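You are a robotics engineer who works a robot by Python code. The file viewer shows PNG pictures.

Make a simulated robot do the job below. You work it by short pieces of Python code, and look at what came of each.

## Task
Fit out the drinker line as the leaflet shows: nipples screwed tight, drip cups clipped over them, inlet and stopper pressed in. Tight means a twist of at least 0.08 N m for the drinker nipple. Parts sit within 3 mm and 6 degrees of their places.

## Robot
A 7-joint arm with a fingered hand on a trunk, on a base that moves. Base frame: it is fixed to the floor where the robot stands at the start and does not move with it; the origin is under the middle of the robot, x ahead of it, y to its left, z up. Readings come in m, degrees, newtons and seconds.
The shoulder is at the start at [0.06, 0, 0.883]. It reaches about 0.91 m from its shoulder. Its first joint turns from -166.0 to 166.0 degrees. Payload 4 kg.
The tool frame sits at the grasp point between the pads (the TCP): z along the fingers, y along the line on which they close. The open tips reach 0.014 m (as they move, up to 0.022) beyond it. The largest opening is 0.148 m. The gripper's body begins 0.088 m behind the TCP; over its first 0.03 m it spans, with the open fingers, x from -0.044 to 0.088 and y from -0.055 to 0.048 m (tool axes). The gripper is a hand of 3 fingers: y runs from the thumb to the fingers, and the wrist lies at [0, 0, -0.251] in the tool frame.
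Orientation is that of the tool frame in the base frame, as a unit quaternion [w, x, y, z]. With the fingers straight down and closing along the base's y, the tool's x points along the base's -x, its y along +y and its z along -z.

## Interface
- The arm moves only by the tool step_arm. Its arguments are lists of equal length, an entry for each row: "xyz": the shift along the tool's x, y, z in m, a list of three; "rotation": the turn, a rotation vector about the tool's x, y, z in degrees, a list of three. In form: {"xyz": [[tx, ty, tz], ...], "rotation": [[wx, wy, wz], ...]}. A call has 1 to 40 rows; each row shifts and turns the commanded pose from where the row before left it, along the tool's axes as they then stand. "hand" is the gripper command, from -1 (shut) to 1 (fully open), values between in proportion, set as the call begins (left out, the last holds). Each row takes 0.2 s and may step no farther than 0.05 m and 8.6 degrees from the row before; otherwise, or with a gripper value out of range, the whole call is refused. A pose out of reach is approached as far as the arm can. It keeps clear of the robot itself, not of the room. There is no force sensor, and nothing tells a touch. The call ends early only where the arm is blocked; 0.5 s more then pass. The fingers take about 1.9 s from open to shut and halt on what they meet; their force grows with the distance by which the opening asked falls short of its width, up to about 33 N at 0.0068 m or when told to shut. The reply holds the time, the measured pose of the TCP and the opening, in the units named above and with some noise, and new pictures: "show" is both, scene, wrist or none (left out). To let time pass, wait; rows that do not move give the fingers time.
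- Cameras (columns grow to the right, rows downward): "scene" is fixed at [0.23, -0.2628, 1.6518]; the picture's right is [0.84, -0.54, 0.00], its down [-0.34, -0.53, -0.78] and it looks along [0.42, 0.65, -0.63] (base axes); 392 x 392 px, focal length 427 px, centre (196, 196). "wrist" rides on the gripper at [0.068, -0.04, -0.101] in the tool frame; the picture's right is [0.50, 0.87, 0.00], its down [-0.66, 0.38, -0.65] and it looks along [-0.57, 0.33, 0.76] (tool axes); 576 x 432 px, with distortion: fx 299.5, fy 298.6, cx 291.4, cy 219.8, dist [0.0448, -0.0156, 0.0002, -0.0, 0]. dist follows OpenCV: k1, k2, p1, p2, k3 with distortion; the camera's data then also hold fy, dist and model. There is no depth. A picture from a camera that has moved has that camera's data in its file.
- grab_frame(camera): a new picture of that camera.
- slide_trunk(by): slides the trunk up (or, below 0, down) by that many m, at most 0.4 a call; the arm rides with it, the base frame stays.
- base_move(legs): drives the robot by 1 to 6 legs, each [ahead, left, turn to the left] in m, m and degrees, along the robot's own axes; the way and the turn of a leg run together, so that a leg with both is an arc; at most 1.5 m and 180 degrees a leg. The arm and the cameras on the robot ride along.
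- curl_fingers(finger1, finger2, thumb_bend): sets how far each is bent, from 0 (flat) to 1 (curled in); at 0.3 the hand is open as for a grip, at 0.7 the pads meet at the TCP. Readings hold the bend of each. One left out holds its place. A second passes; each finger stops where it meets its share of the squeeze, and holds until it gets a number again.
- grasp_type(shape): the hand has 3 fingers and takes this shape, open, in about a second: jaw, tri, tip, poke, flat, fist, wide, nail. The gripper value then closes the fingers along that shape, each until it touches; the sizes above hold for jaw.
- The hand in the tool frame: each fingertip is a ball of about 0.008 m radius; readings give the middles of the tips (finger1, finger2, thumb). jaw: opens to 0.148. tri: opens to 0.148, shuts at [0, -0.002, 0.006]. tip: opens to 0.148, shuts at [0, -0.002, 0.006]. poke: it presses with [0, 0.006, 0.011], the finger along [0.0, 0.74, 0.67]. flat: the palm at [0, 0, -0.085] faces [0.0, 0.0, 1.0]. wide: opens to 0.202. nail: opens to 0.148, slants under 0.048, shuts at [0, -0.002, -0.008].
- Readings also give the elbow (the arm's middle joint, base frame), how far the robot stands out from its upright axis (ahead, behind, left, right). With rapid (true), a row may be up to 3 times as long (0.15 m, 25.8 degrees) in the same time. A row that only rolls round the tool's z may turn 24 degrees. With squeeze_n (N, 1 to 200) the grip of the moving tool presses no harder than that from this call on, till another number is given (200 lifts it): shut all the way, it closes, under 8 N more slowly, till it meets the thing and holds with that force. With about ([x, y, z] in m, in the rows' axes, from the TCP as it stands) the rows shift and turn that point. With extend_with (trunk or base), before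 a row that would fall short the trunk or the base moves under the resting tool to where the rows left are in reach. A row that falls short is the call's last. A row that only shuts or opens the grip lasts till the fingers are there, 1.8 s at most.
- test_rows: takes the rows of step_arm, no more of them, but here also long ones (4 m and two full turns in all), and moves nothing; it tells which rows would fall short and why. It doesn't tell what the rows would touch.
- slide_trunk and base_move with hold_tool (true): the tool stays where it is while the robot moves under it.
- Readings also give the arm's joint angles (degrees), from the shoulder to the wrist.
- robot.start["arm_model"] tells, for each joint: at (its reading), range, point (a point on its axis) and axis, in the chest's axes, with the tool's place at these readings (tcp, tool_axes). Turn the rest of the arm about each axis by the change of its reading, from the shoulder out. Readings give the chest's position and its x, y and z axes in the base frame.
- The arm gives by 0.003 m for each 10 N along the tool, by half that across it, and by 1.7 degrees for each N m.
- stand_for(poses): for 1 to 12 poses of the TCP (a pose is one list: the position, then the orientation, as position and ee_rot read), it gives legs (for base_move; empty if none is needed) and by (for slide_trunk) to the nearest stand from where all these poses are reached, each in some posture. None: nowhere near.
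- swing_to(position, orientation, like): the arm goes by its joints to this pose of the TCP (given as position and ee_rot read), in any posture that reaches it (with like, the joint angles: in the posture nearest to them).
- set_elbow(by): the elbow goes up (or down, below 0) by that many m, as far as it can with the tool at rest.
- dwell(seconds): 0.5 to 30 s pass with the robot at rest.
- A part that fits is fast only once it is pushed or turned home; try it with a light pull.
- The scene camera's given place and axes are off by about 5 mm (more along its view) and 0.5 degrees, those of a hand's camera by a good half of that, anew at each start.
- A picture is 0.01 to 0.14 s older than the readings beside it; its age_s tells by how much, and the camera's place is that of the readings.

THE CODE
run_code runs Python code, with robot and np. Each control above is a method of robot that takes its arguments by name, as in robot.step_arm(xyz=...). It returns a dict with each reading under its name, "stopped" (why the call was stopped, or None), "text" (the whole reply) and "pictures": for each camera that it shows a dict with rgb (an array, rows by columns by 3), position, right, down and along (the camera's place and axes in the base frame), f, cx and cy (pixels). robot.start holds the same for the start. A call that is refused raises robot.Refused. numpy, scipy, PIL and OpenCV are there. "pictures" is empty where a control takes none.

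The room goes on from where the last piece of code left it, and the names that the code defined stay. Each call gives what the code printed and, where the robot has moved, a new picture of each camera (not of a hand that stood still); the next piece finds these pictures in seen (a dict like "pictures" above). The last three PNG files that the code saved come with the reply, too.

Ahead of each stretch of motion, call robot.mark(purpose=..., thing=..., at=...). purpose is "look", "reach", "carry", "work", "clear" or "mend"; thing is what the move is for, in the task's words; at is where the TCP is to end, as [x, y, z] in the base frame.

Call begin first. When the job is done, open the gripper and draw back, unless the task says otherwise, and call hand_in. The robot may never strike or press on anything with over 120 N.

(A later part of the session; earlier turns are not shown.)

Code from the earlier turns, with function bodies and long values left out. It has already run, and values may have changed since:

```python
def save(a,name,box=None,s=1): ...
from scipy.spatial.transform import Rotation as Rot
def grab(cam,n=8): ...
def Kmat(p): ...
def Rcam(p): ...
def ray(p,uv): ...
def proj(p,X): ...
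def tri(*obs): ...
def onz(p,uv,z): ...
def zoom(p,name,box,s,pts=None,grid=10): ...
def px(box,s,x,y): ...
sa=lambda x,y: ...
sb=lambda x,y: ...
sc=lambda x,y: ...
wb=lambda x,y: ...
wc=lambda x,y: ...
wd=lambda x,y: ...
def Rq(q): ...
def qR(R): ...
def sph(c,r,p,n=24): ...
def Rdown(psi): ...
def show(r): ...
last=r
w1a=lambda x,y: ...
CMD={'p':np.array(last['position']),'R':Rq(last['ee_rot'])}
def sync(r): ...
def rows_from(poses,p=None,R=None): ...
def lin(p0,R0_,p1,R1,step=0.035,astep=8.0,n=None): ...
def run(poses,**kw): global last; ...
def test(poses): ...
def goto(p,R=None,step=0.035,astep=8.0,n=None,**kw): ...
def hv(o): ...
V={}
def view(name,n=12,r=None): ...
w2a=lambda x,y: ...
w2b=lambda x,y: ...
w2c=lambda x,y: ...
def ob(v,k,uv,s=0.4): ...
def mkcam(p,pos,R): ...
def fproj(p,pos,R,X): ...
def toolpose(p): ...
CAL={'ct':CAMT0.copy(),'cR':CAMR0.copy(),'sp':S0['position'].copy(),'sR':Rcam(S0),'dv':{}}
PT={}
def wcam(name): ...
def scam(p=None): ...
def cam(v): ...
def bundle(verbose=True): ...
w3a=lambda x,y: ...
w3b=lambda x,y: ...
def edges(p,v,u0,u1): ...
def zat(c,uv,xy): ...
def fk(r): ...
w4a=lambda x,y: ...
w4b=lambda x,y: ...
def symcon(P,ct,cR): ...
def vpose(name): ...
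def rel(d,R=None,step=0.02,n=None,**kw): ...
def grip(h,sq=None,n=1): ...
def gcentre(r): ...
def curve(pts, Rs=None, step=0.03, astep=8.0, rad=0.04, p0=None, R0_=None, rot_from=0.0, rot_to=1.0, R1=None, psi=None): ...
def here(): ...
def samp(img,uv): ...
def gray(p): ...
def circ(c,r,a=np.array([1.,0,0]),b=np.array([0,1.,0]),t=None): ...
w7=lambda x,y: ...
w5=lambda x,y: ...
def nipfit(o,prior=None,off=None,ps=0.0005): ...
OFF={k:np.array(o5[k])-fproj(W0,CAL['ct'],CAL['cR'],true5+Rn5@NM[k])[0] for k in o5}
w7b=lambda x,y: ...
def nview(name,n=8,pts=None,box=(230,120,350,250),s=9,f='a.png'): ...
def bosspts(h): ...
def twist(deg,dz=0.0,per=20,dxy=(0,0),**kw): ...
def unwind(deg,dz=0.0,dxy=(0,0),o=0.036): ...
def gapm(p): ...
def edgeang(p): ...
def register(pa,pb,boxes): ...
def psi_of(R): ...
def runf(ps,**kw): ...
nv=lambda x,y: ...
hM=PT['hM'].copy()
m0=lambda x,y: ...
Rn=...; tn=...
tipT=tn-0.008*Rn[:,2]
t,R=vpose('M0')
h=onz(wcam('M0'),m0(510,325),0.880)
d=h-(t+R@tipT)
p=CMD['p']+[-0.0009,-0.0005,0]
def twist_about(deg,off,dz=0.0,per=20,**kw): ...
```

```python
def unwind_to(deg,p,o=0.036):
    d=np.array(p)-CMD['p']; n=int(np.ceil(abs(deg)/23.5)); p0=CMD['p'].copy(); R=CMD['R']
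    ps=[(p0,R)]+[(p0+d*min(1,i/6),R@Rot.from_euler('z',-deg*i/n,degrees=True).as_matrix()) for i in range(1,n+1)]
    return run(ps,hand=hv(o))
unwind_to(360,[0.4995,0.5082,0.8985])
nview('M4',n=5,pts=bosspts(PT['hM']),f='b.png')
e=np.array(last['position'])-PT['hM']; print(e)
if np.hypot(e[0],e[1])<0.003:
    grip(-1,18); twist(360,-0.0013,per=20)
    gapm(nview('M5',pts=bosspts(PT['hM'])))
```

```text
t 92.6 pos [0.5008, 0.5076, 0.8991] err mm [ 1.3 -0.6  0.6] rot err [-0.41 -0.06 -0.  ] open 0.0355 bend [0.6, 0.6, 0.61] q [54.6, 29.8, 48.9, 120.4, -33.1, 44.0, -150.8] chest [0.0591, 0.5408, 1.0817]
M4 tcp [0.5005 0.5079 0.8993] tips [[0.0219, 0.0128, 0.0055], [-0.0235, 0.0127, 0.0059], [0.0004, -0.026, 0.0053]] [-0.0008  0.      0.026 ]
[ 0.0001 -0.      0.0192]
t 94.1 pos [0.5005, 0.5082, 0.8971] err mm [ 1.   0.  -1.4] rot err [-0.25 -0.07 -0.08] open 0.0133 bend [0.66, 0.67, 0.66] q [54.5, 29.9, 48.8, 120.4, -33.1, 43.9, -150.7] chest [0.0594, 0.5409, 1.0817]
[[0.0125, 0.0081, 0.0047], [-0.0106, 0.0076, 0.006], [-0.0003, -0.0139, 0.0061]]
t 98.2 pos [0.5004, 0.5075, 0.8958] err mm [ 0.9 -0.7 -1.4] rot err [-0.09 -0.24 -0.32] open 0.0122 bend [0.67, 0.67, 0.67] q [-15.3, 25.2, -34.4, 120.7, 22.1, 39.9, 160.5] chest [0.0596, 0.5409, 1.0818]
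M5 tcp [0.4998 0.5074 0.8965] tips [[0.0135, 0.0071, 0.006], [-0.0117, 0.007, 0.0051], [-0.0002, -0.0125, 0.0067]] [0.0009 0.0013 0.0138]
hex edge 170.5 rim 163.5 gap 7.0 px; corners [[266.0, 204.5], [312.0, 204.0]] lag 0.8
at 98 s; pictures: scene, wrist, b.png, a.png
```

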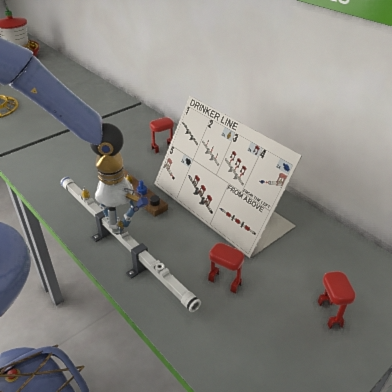

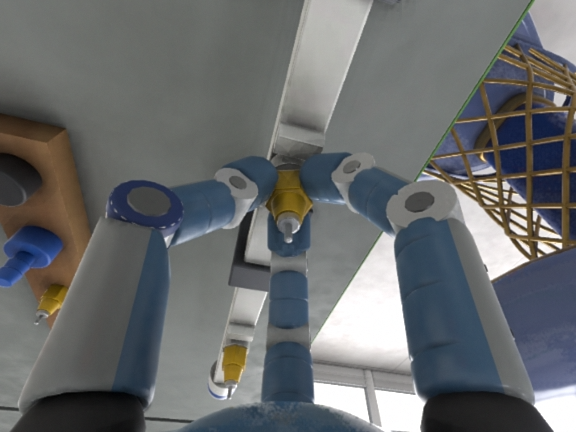

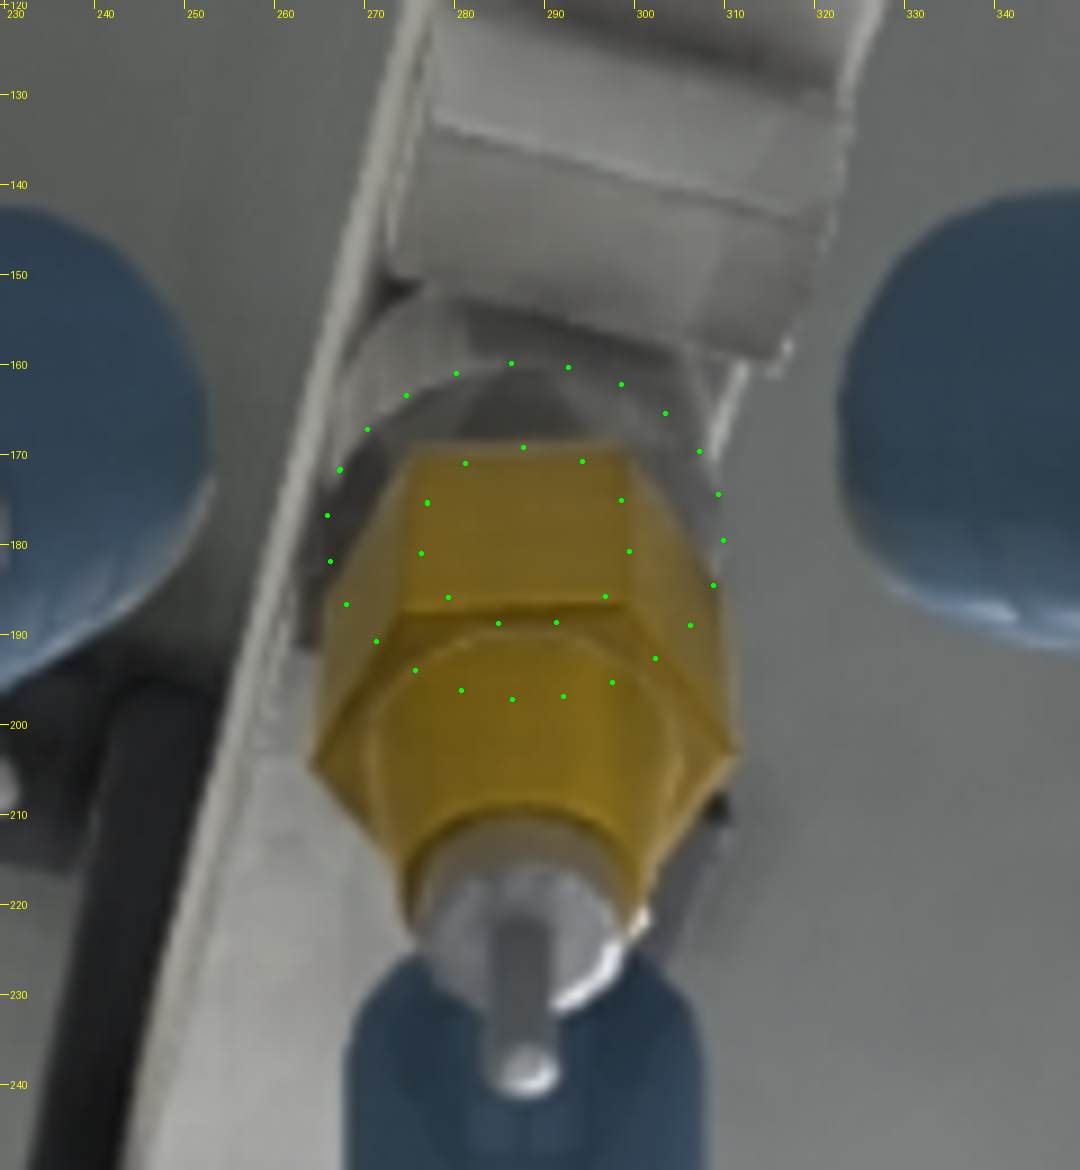

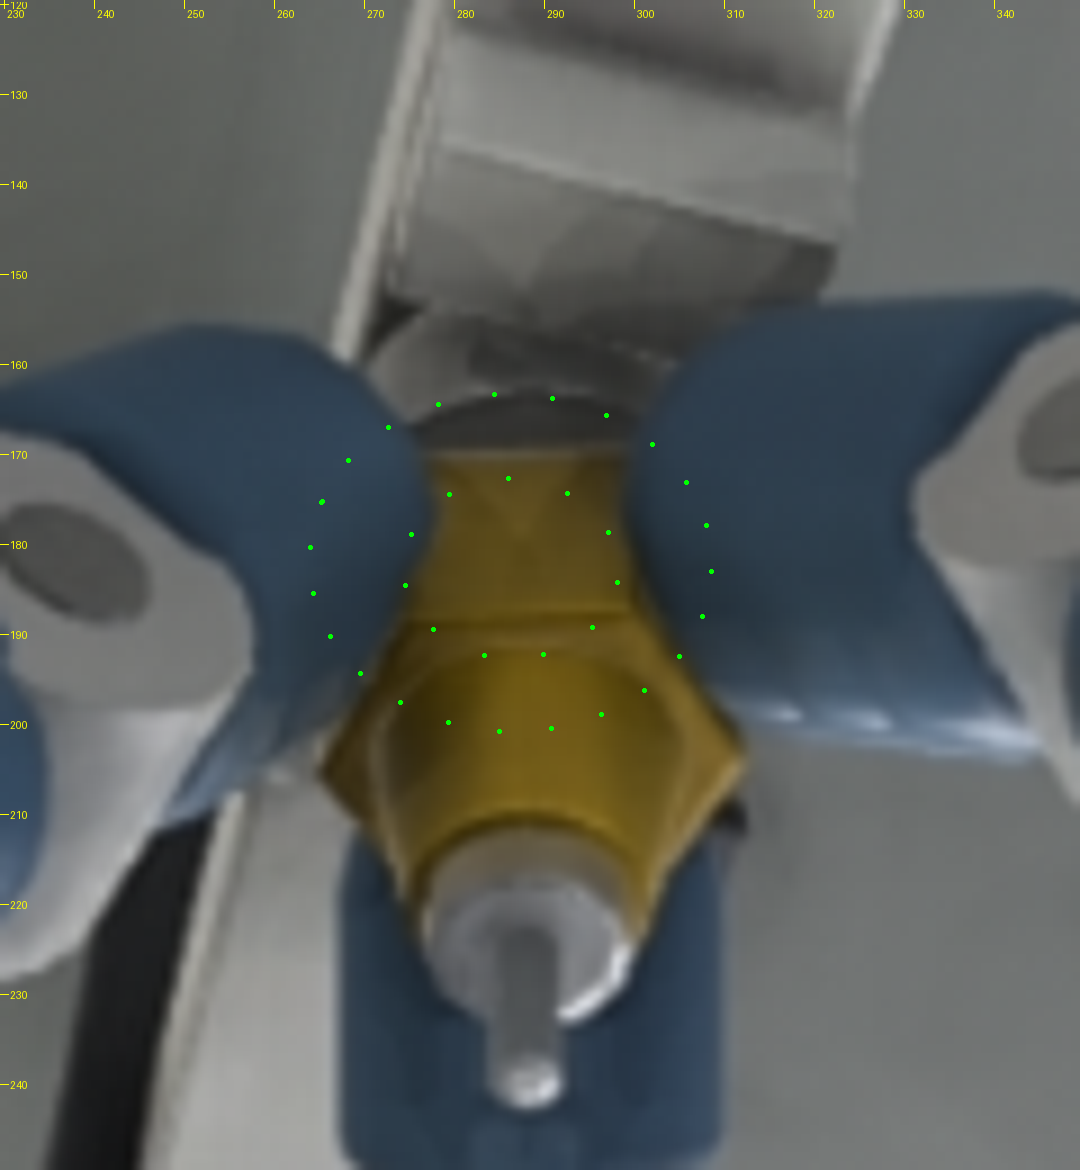

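```python
unwind_to(360,[0.4995,0.5082,0.8977])
e=np.array(last['position'])-PT['hM']; print(e)
assert np.hypot(e[0],e[1])<0.003
grip(-1,18); twist(360,-0.0012,per=20)
gapm(nview('M6',pts=bosspts(PT['hM']),f='b.png'))
unwind_to(360,[0.4995,0.5082,0.8970])
e=np.array(last['position'])-PT['hM']; print(e)
assert np.hypot(e[0],e[1])<0.003
grip(-1,18); twist(340,-0.001,per=20)
gapm(nview('M7',pts=bosspts(PT['hM']))); print(edgeang(V['M7']))
```

```text
t 103.1 pos [0.4993, 0.5072, 0.8988] err mm [-0.2 -1.   1.1] rot err [-0.25 -0.07  0.32] open 0.0361 bend [0.61, 0.6, 0.6] q [54.8, 29.7, 48.9, 120.9, -33.4, 43.5, -150.9] chest [0.0592, 0.5408, 1.0824]
[-0.0014 -0.0004  0.0189]
t 104.6 pos [0.4993, 0.5076, 0.8985] err mm [-0.2 -0.6  0.8] rot err [-0.41 -0.06 -0.  ] open 0.0141 bend [0.67, 0.67, 0.65] q [54.7, 29.7, 48.8, 120.9, -33.3, 43.4, -150.6] chest [0.0592, 0.541, 1.0823]
[[0.0119, 0.0075, 0.0055], [-0.0107, 0.0056, 0.0056], [0.0004, -0.0154, 0.0054]]
t 108.7 pos [0.4985, 0.508, 0.8969] err mm [-1.  -0.2  0.4] rot err [ 0.09  0.08 -0.  ] open 0.0136 bend [0.67, 0.68, 0.65] q [-16.0, 25.9, -35.4, 120.6, 23.1, 40.3, 159.3] chest [0.0592, 0.5411, 1.0825]
M6 tcp [0.4983 0.5074 0.8969] tips [[0.013, 0.0084, 0.0054], [-0.0093, 0.0068, 0.006], [0.0007, -0.0153, 0.0055]] [ 0.0023 -0.0012  0.0141]
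hex edge 168.3 rim 162.6 gap 5.7 px; corners [[265.0, 203.0], [310.0, 201.8]] lag 1.9
t 113.4 pos [0.4988, 0.5085, 0.8981] err mm [-0.7  0.3  1.1] rot err [-0.24  0.09  0.16] open 0.0377 bend [0.6, 0.6, 0.6] q [54.2, 29.9, 48.4, 120.5, -32.9, 43.7, -151.2] chest [0.0591, 0.541, 1.082]
[-0.0019  0.0009  0.0182]
t 114.9 pos [0.5011, 0.5082, 0.8964] err mm [ 1.6  0.  -0.6] rot err [-0.08  0.09 -0.16] open 0.0139 bend [0.67, 0.67, 0.66] q [54.2, 29.9, 48.2, 120.5, -32.8, 43.6, -151.0] chest [0.0594, 0.5409, 1.082]
[[0.012, 0.0066, 0.0046], [-0.0111, 0.0063, 0.0048], [-0.0001, -0.0136, 0.006]]
t 118.8 pos [0.499, 0.5082, 0.8961] err mm [-0.5  0.   0.1] rot err [ 0.11 -0.23  0.22] open 0.0132 bend [0.66, 0.68, 0.66] q [-12.4, 24.8, -30.8, 120.9, 20.1, 39.0, 141.9] chest [0.0583, 0.5423, 1.0816]
M7 tcp [0.4988 0.5082 0.8961] tips [[0.0138, 0.0046, 0.0059], [-0.0094, 0.008, 0.005], [-0.0001, -0.0136, 0.006]] [ 0.0012 -0.0003  0.0133]
hex edge 167.2 rim 163.5 gap 3.6 px; corners [[267.0, 203.6], [311.0, 199.5]] lag 6.7
11.6
at 119 s; pictures: scene, wrist, b.png, a.png
```

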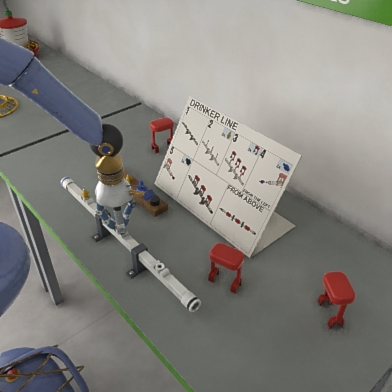

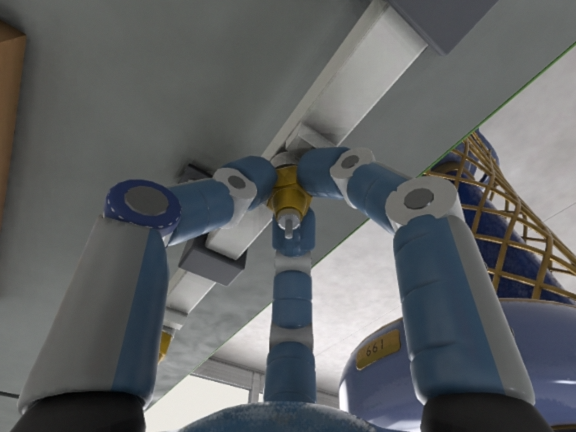

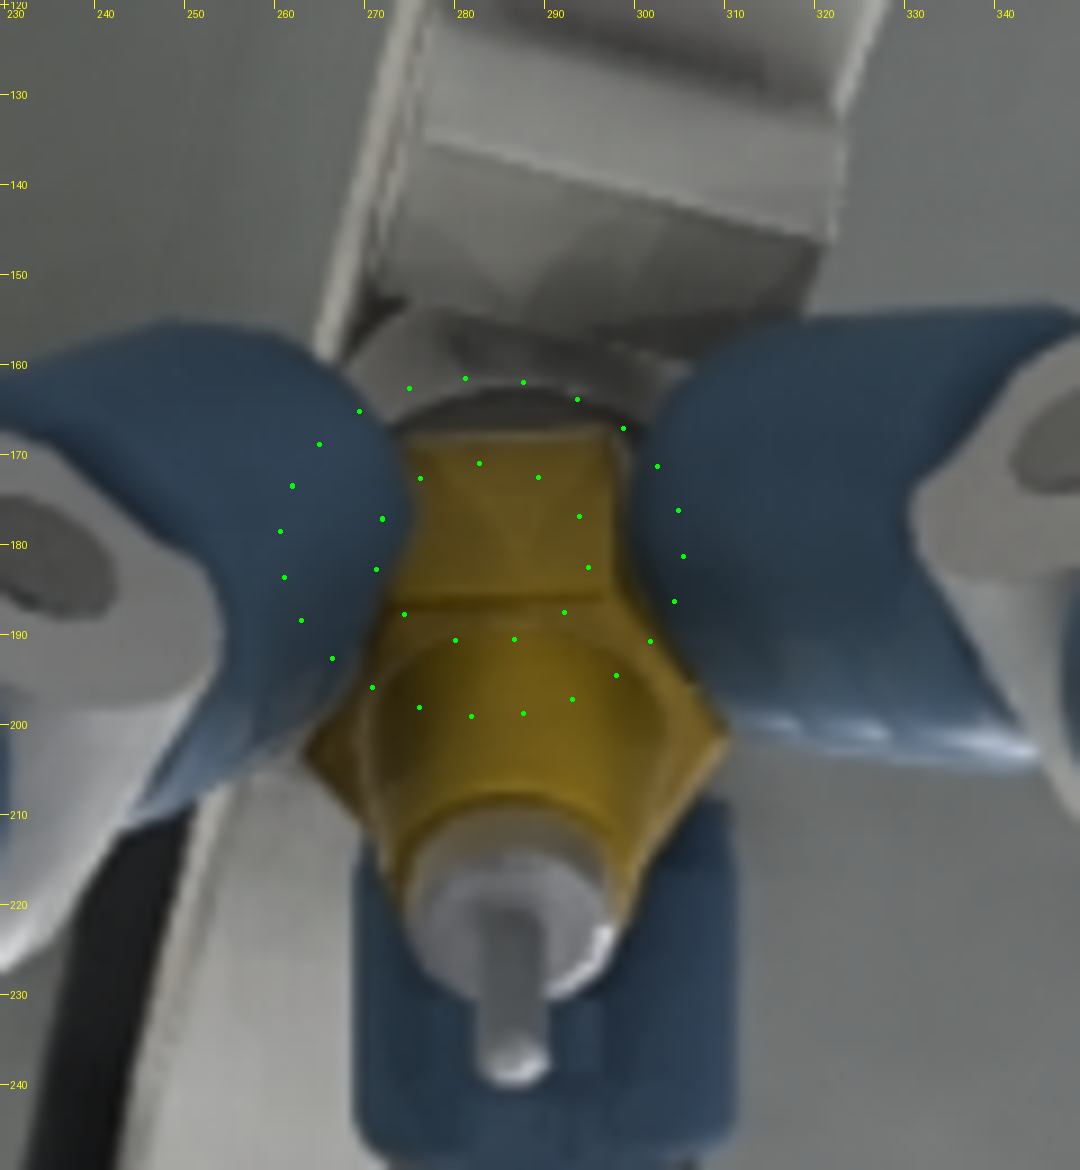

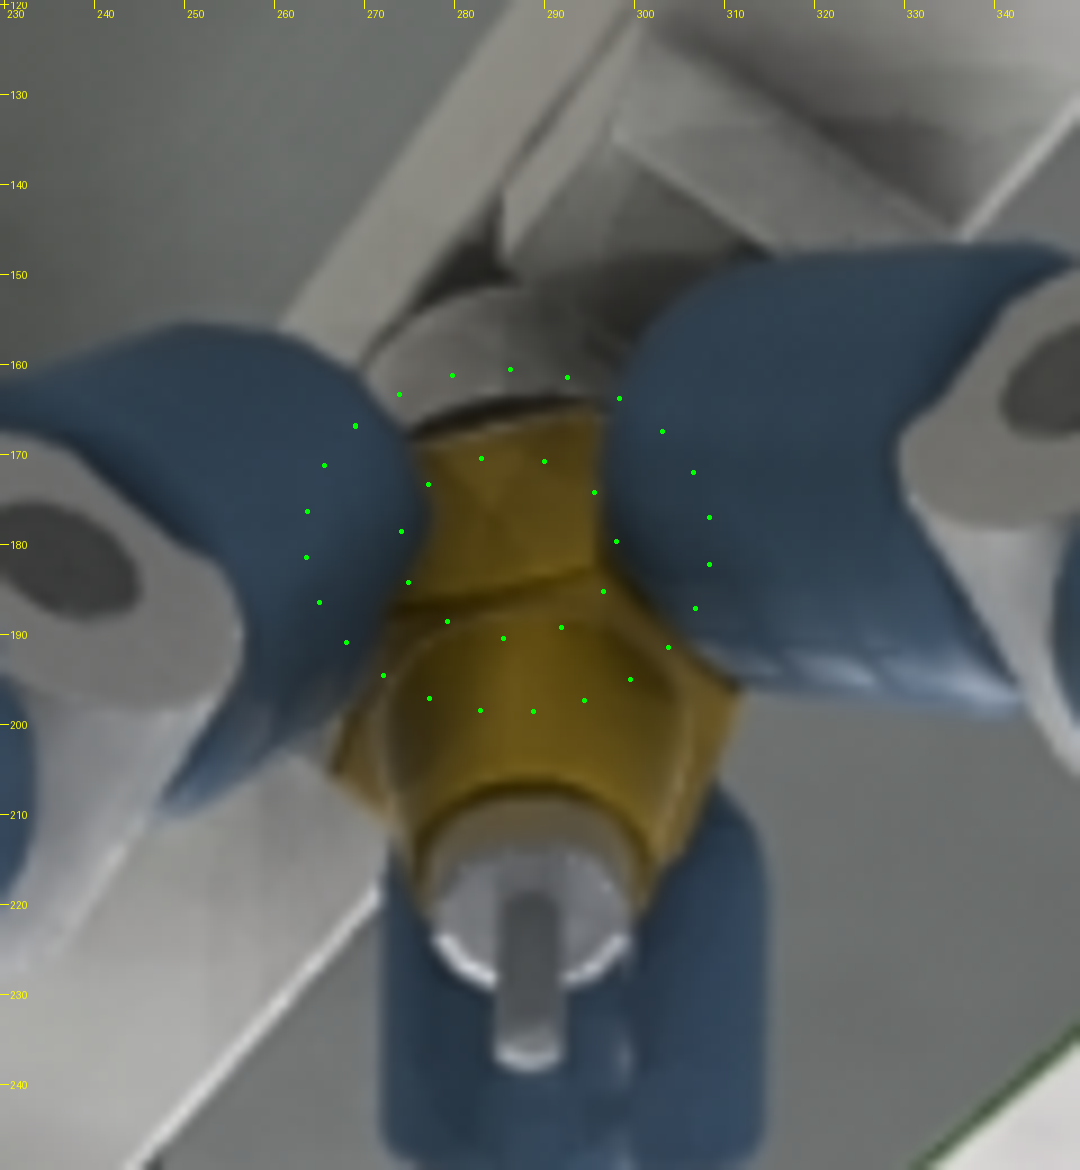

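```python
twist(25,0,per=9)
nview('M8')
```

```text
t 119.9 pos [0.5004, 0.5092, 0.8953] err mm [ 0.9  1.  -0.7] rot err [-0.19 -0.31  0.13] open 0.0131 bend [0.66, 0.68, 0.66] q [-17.6, 26.3, -37.1, 120.9, 24.5, 39.8, 163.1] chest [0.0584, 0.5427, 1.0816]
M8 tcp [0.5002 0.5086 0.8956] tips [[0.0148, 0.0035, 0.0058], [-0.009, 0.0098, 0.0047], [-0.0001, -0.0136, 0.006]] [0.0011 0.     0.0136]
at 120 s; pictures: scene, wrist, a.png
```

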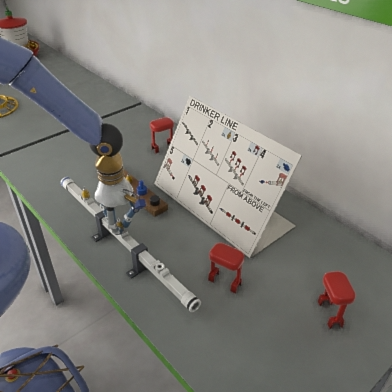

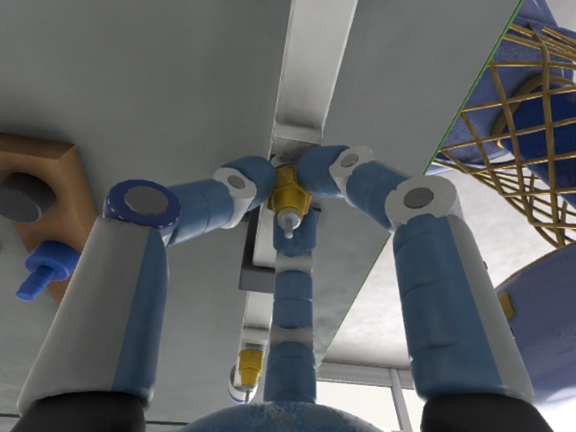

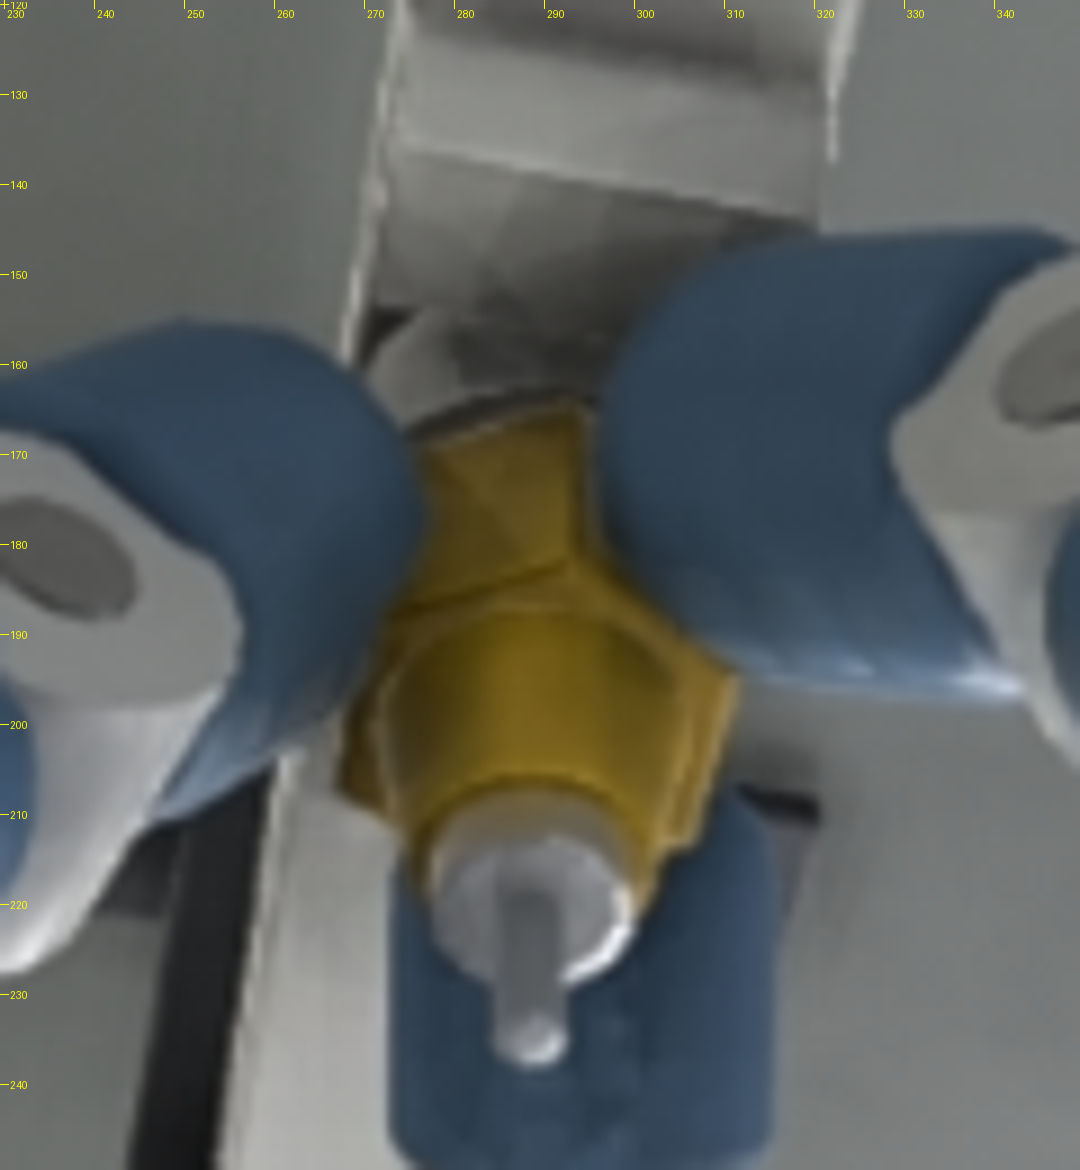

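```python
twist(18,0,per=9)
nview('M9')
print([l for l in last['text'].split('\n') if 'allow' in l])
```

```text
t 120.8 pos [0.5012, 0.5096, 0.896] err mm [1.7 1.4 0. ] rot err [-0.3  -0.17  0.59] open 0.0131 bend [0.66, 0.69, 0.66] q [-28.8, 31.6, -51.3, 120.5, 35.5, 44.1, 171.2] chest [0.0568, 0.541, 1.0807]
M9 tcp [0.5011 0.5097 0.8954] tips [[0.0172, 0.0018, 0.0063], [-0.0063, 0.0108, 0.0049], [-0.0001, -0.0136, 0.006]] [ 0.0029 -0.0002  0.0134]
["joints allow a turn about the tool's z of: [20.0, -360.0]"]
at 121 s; pictures: scene, wrist, a.png
```

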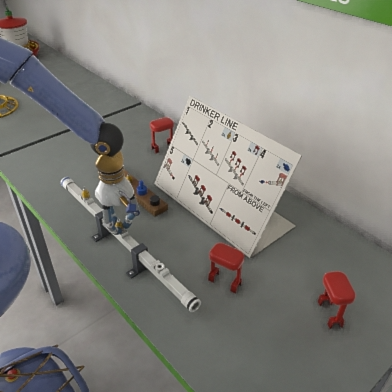

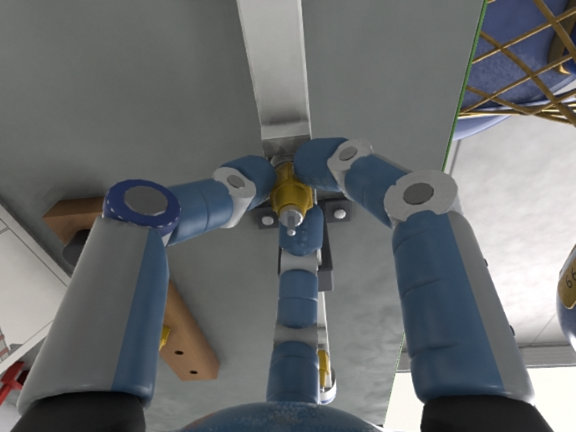

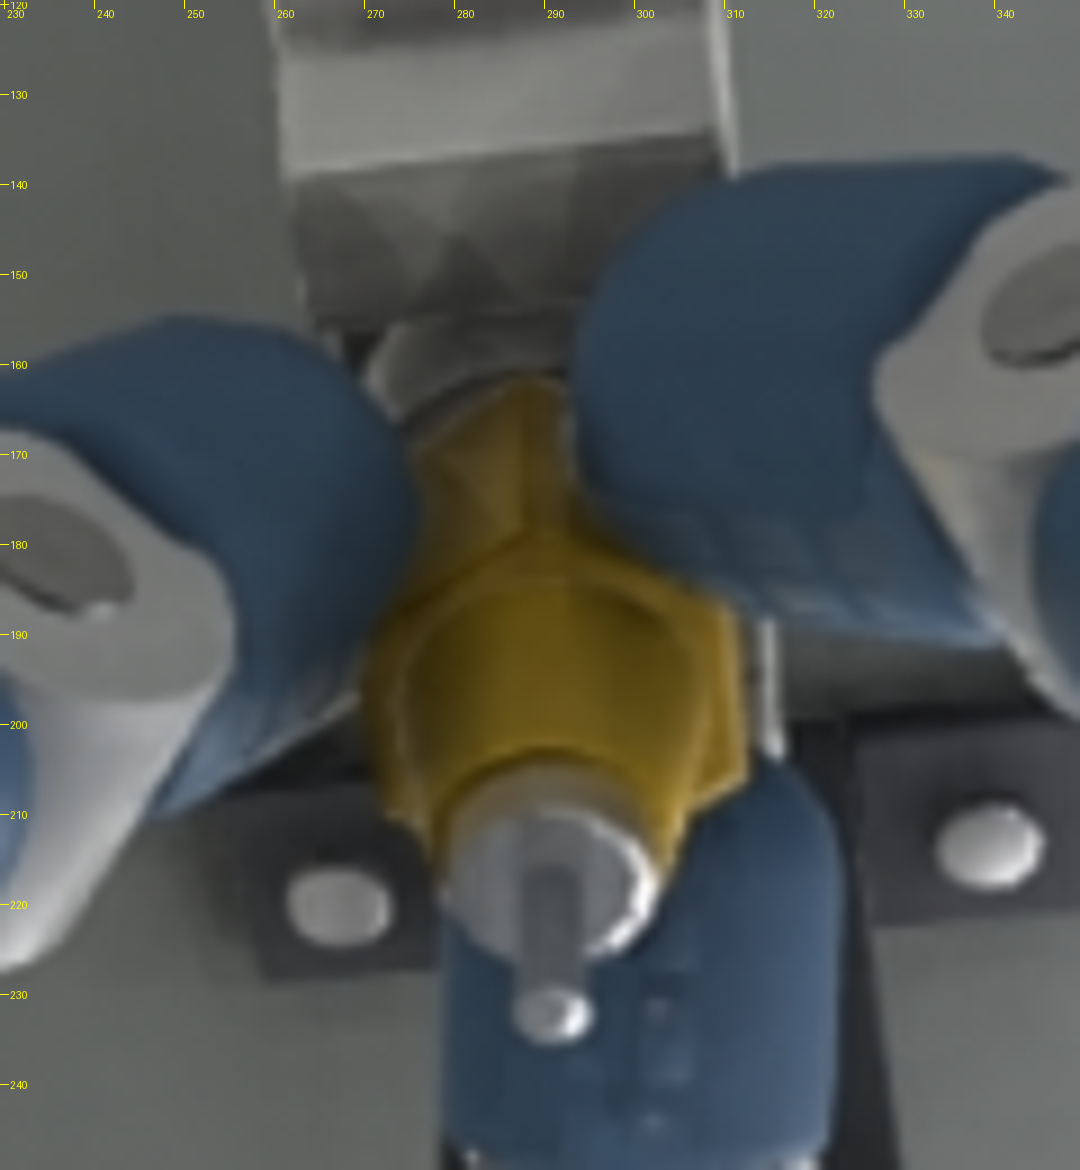

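```python
robot.mark(purpose='clear',thing='drinker nipple',at=[hM[0],hM[1],0.95])
grip(hv(0.040)); nview('M_open',n=6,f='b.png')
n3=PT['n3cap'].copy(); print(psi_of(CMD['R']))
robot.mark(purpose='reach',thing='drinker nipple',at=[n3[0],n3[1],0.8375])
here(); p=CMD['p']
ps=curve([[p[0],p[1],0.965],[n3[0],n3[1],0.935],[n3[0],n3[1],0.854]],rad=[0.025,0.035],rot_from=0.0,rot_to=0.8,psi=(-171.5+299),astep=8.5)
print(len(ps),psi_of(ps[-1][1])); test(ps); run(ps)
nview('N3a',pts=[PT['n3cap'],PT['n3tip']])
```

```text
t 122.5 pos [0.5014, 0.5081, 0.8957] err mm [ 1.9 -0.1 -0.3] rot err [-0.31  0.08  0.08] open 0.0401 bend [0.59, 0.59, 0.59] q [-28.8, 31.7, -51.4, 120.6, 35.5, 44.2, 171.6] chest [0.0564, 0.5406, 1.0806]
[[0.024, 0.0142, 0.007], [-0.0245, 0.0157, 0.0055], [-0.0002, -0.0279, 0.0058]]
M_open tcp [0.5008 0.5077 0.8959] tips [[0.024, 0.0142, 0.007], [-0.0245, 0.0157, 0.0055], [-0.0002, -0.0279, 0.0058]] [-0.0007  0.0004  0.0283]
60.99999999999996
19 -171.50000000000006
every row is in reach
fingertips at the last pose, as now bent (base frame): [[0.661, 0.734, 0.847], [0.613, 0.726, 0.847], [0.631, 0.772, 0.847]]
t 126.8 pos [0.6341, 0.7456, 0.8542] err mm [-2.9  0.9  0.2] rot err [-0.35  0.09  0.1 ] open 0.0401 bend [0.59, 0.59, 0.59] q [-27.5, 51.1, -23.4, 79.5, 22.2, 54.1, 88.1] chest [0.0564, 0.5407, 1.0812]
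N3a tcp [0.6342 0.7457 0.8544] tips [[0.024, 0.0142, 0.007], [-0.0254, 0.0145, 0.0061], [-0.0002, -0.0279, 0.0058]] [-0.0008  0.0004  0.0283]
at 127 s; pictures: scene, wrist, b.png, a.png
```

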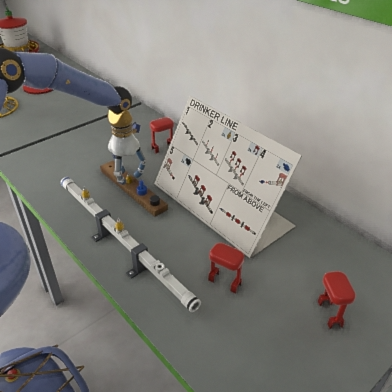

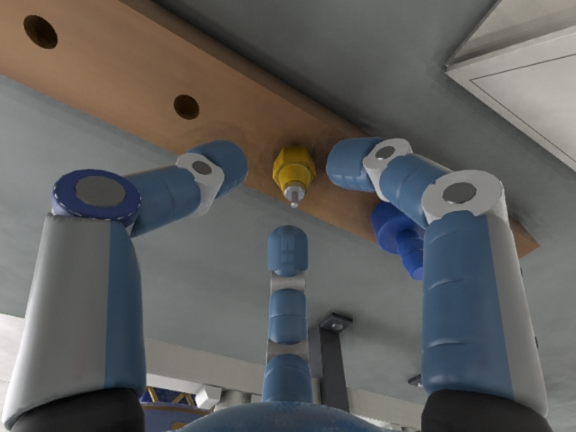

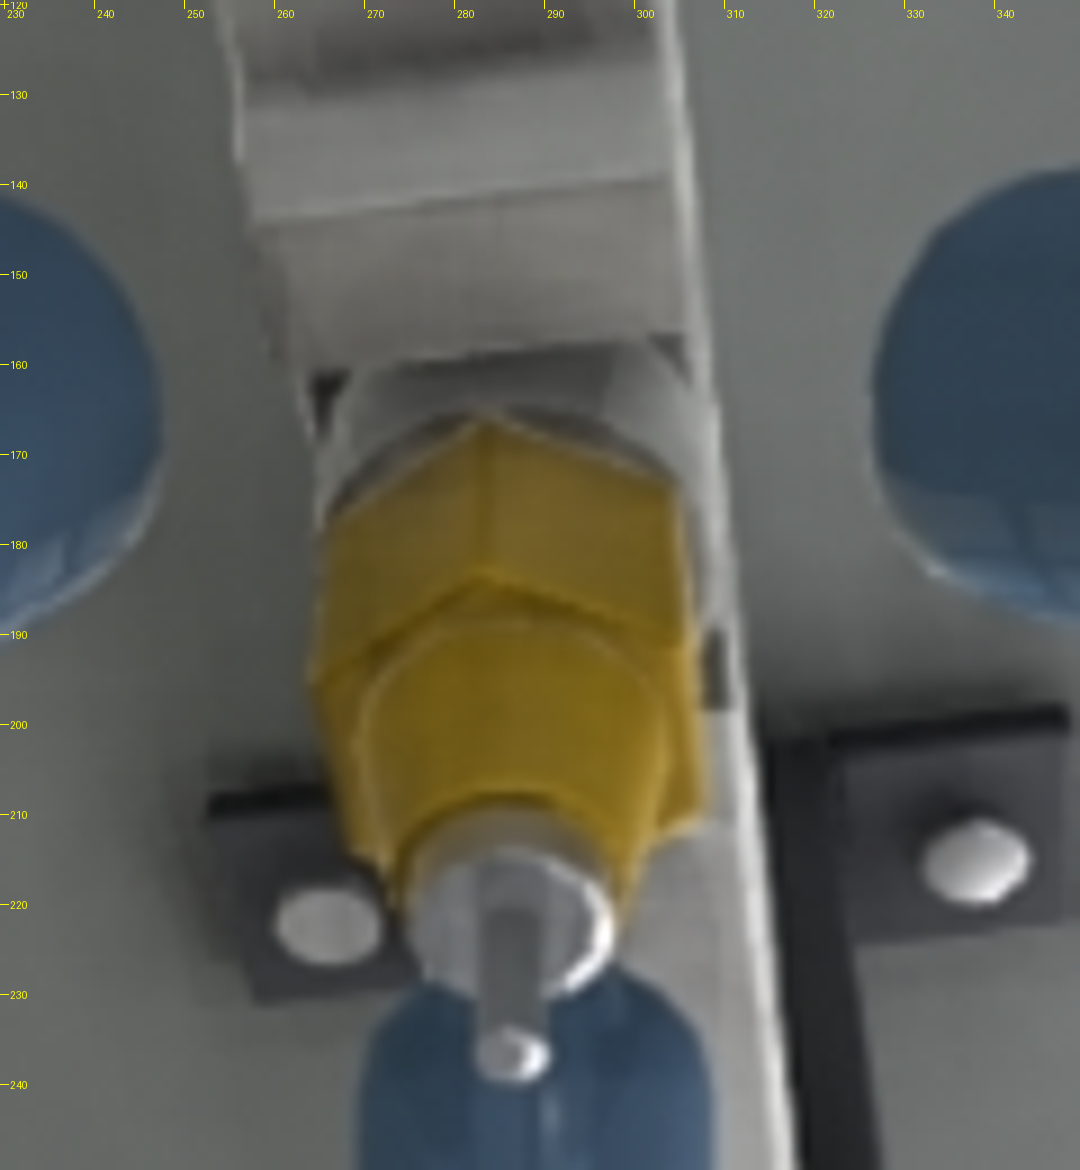

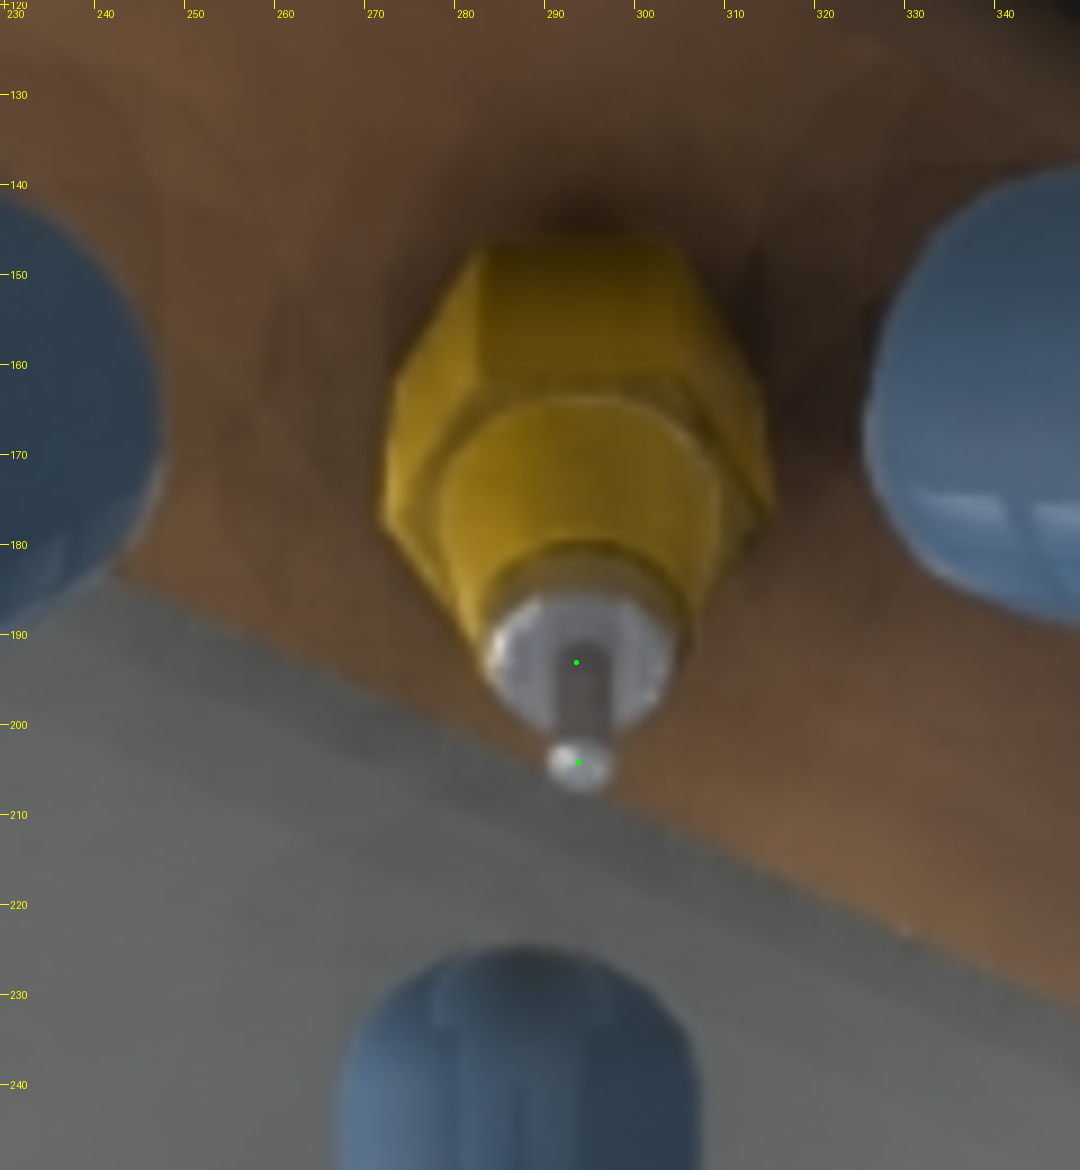

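```python
ob('N3a','n3cap',nv(583,666),0.5); ob('N3a','n3tip',nv(580,766),0.5)
goto([n3[0]+0.0016,n3[1]-0.0008,0.8372],step=0.008)
e=toolpose(view('N3b',4))[0]-n3; print(e)
assert np.hypot(e[0],e[1])<0.0025 and abs(e[2]+0.011)<0.002
grip(-1,18)
nview('N3c',n=5,f='b.png')
```

```text
t 127.8 pos [0.6357, 0.7445, 0.8376] err mm [-2.9  0.6  0.4] rot err [-0.35  0.09 -0.01] open 0.0402 bend [0.59, 0.59, 0.59] q [-26.9, 53.0, -22.9, 79.1, 22.7, 52.6, 87.7] chest [0.0564, 0.5407, 1.0812]
[-0.0014 -0.0004 -0.0104]
t 129.3 pos [0.6357, 0.7436, 0.836] err mm [-2.9 -0.3 -1.2] rot err [-0.35  0.09  0.1 ] open 0.0151 bend [0.67, 0.67, 0.66] q [-26.9, 53.0, -22.8, 79.2, 22.7, 52.5, 87.7] chest [0.0565, 0.5407, 1.0812]
[[0.012, 0.007, 0.0051], [-0.0119, 0.006, 0.0053], [-0.0001, -0.0134, 0.0053]]
N3c tcp [0.6359 0.7441 0.8365] tips [[0.012, 0.007, 0.0051], [-0.0119, 0.006, 0.0053], [-0.0001, -0.0134, 0.0053]] [0.0003 0.0001 0.0135]
at 129 s; pictures: scene, wrist, b.png
```

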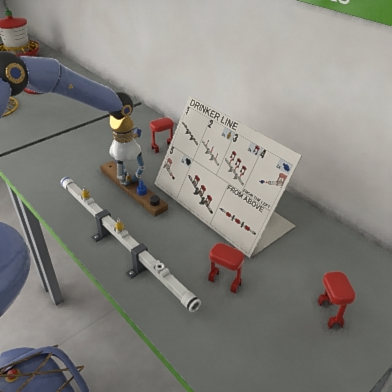

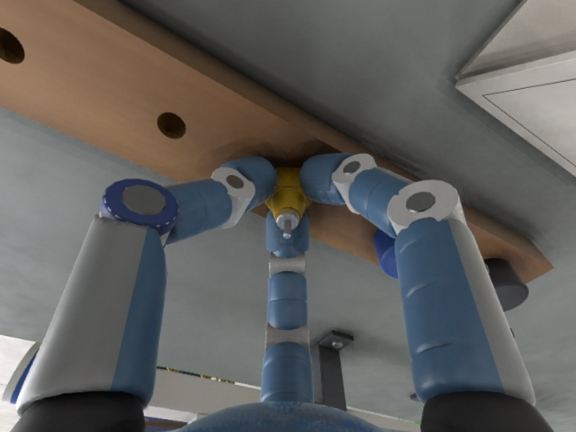

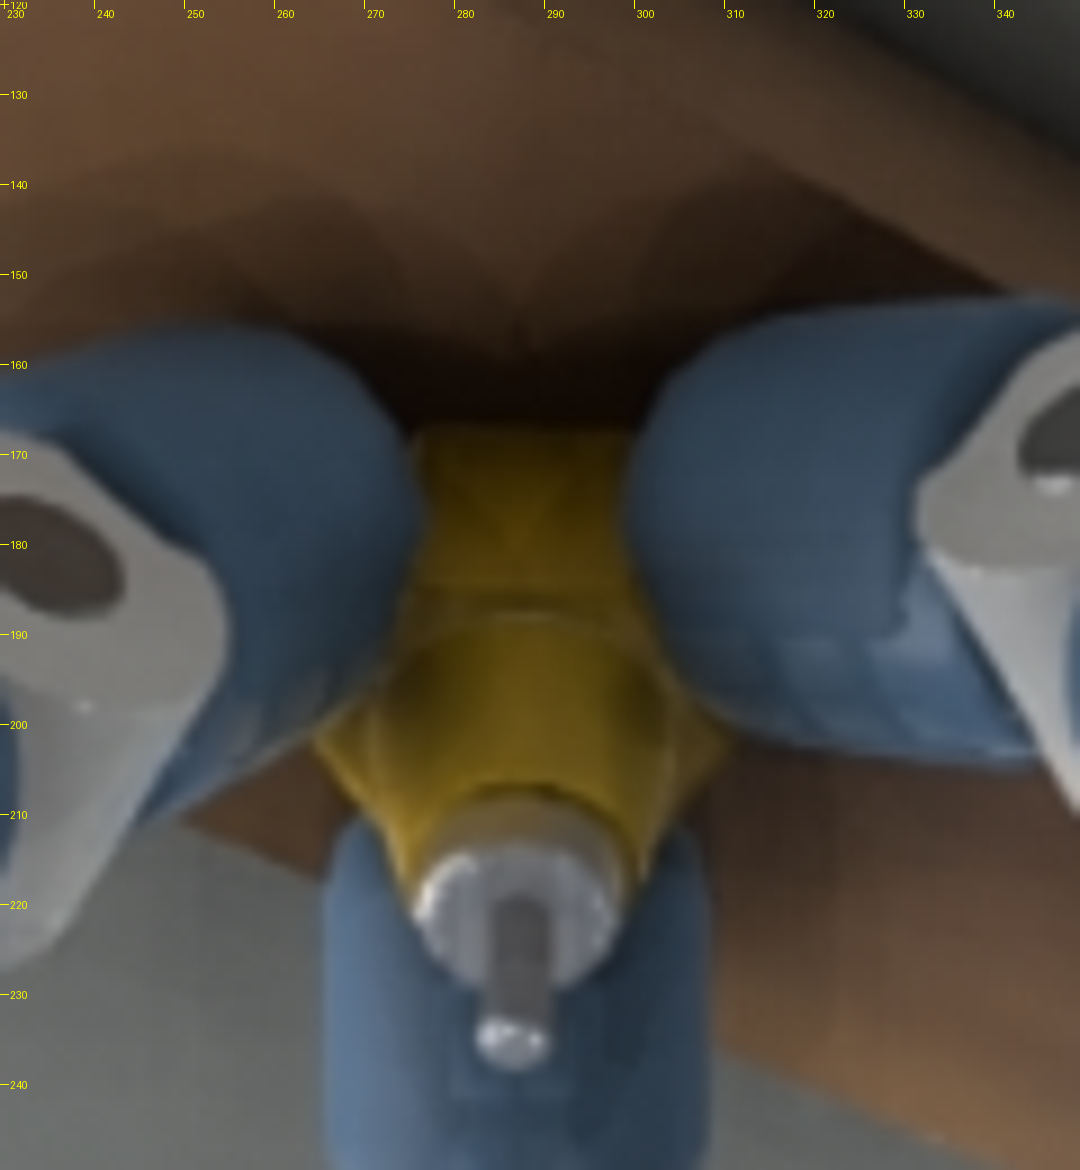

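```python
bundle(False); hR=PT['hR'].copy(); print(hR)
robot.mark(purpose='carry',thing='drinker nipple',at=[hR[0],hR[1],0.901])
here(); p=CMD['p']
ps=curve([[p[0],p[1],0.935],[hR[0]+0.014,hR[1]+0.05,0.955],[hR[0],hR[1],0.93]],rad=[0.04,0.04],rot_from=0.03,rot_to=0.97,psi=76+171.5,astep=8.5)
test(ps); run(ps)
nview('R0',n=12,pts=bosspts(hR),box=(230,115,350,250))
```

```text
[0.5259 0.3393 0.8799]
every row is in reach
fingertips at the last pose, as now bent (base frame): [[0.517, 0.33, 0.927], [0.524, 0.353, 0.927], [0.541, 0.336, 0.927]]
t 136.2 pos [0.5281, 0.3402, 0.9332] err mm [2.2 0.9 3.2] rot err [-0.34 -0.12  0.03] open 0.0152 bend [0.67, 0.68, 0.66] q [66.1, 33.9, 41.5, 102.3, -27.5, 54.0, -171.0] chest [0.0575, 0.5411, 1.0824]
R0 tcp [0.5275 0.3394 0.9336] tips [[0.012, 0.007, 0.0051], [-0.0119, 0.006, 0.0053], [-0.0001, -0.0134, 0.0053]] [0.0003 0.0001 0.0135]
at 136 s; pictures: scene, wrist, a.png
```

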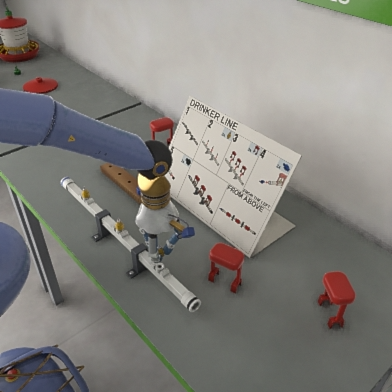

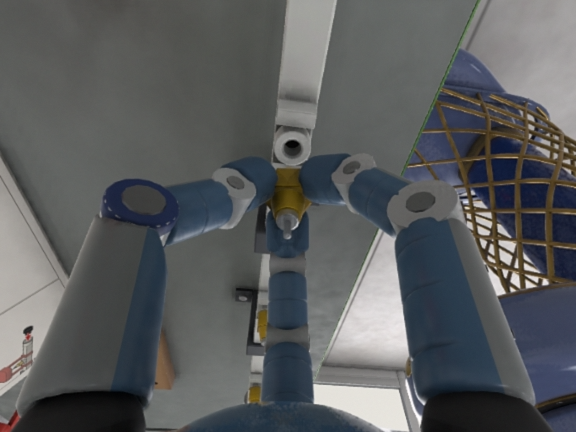

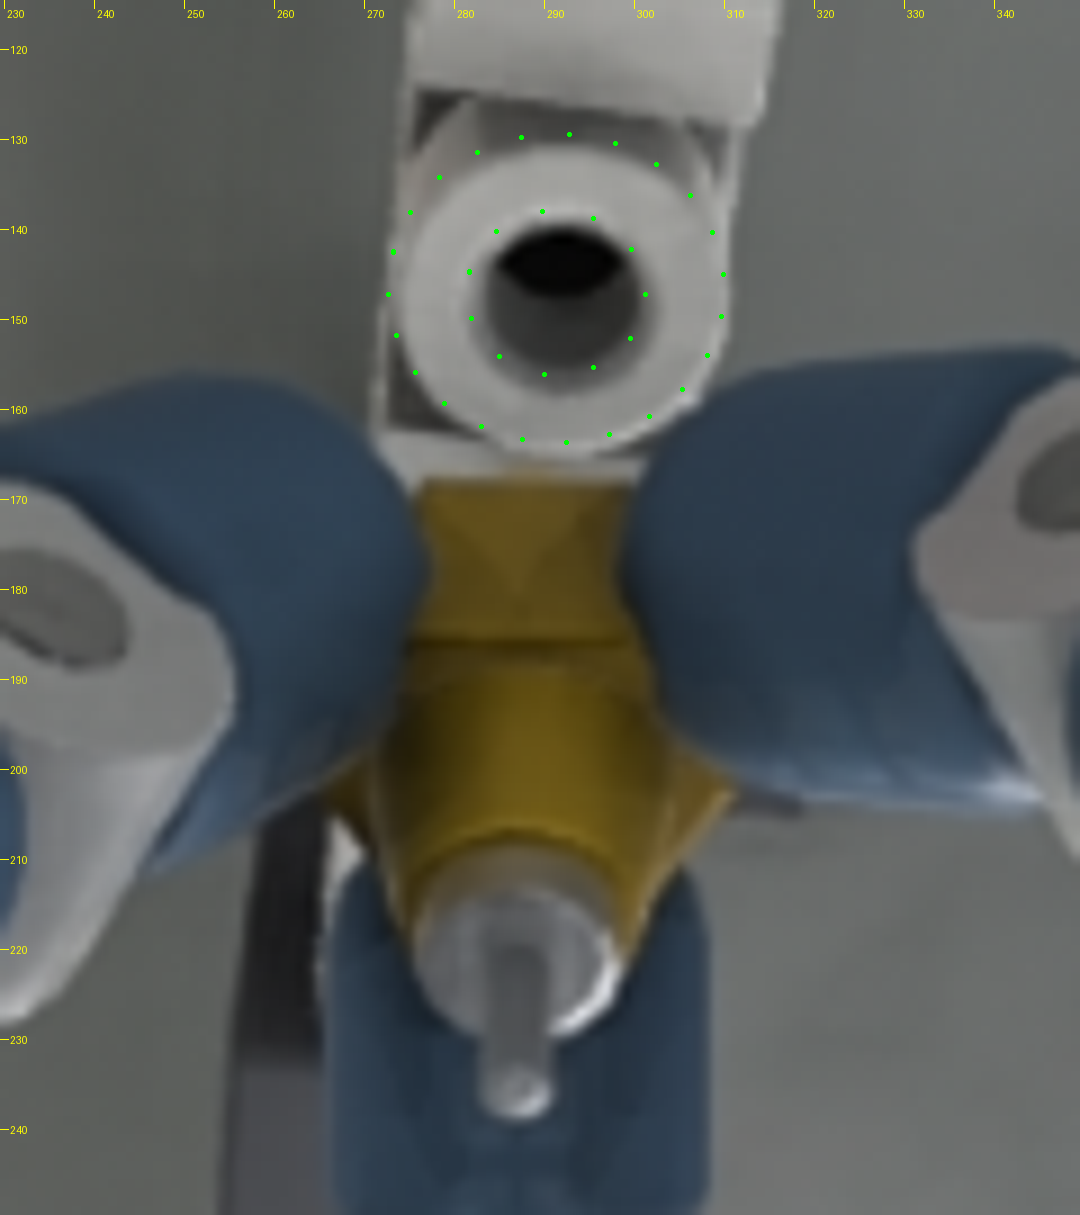

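```python
ob('R0','hR',m0(564,305),0.4)
bundle(False); print(PT['hR'],CAL['dv']['R0'],CAL['ct'])
tn,Rn=nipfit({'cL':m0(320,788),'cR':m0(738,792),'cap':m0(517,962),'tip':m0(516,1093),'eb':m0(520,479),'et':m0(520,640)},prior=gcentre(last)[:2],off=OFF,ps=0.0007)
tipT=tn-0.008*Rn[:,2]; print(tipT)
t,R=vpose('R0'); h=onz(wcam('R0'),m0(564,305),0.880)
d=h-(t+R@tipT); print(d)
rel([d[0]*0.85,d[1],0.910-t[2]],step=0.008)
nview('R1',pts=bosspts(PT['hR']))
```

```text
[0.5255 0.3396 0.88  ] [ 0.0002 -0.0002 -0.0001 -0.0001 -0.0001  0.    ] [ 0.0693 -0.0381 -0.1014]
res [-1.4 -0.8  1.2 -0.9  0.7  0.1 -0.5 -0.4  0.3  1.6 -0.1  0.1] 
 origin mm [ 0.4  0.4 16.1] axis [-0.0183 -0.0185 -0.9997] rot [-0.4  1.4  1.6]
[0.0006 0.0005 0.024 ]
[-0.0016  0.0009 -0.0294]
t 137.1 pos [0.5269, 0.3418, 0.9078] err mm [2.3 1.6 1.3] rot err [-0.34 -0.12 -0.13] open 0.0156 bend [0.67, 0.68, 0.66] q [68.2, 37.8, 44.9, 103.8, -33.5, 52.3, -166.1] chest [0.0571, 0.5406, 1.082]
R1 tcp [0.5268 0.3413 0.9083] tips [[0.012, 0.007, 0.0051], [-0.0119, 0.006, 0.0053], [-0.0001, -0.0134, 0.0053]] [0.0003 0.0001 0.0135]
at 137 s; pictures: scene, wrist, a.png
```

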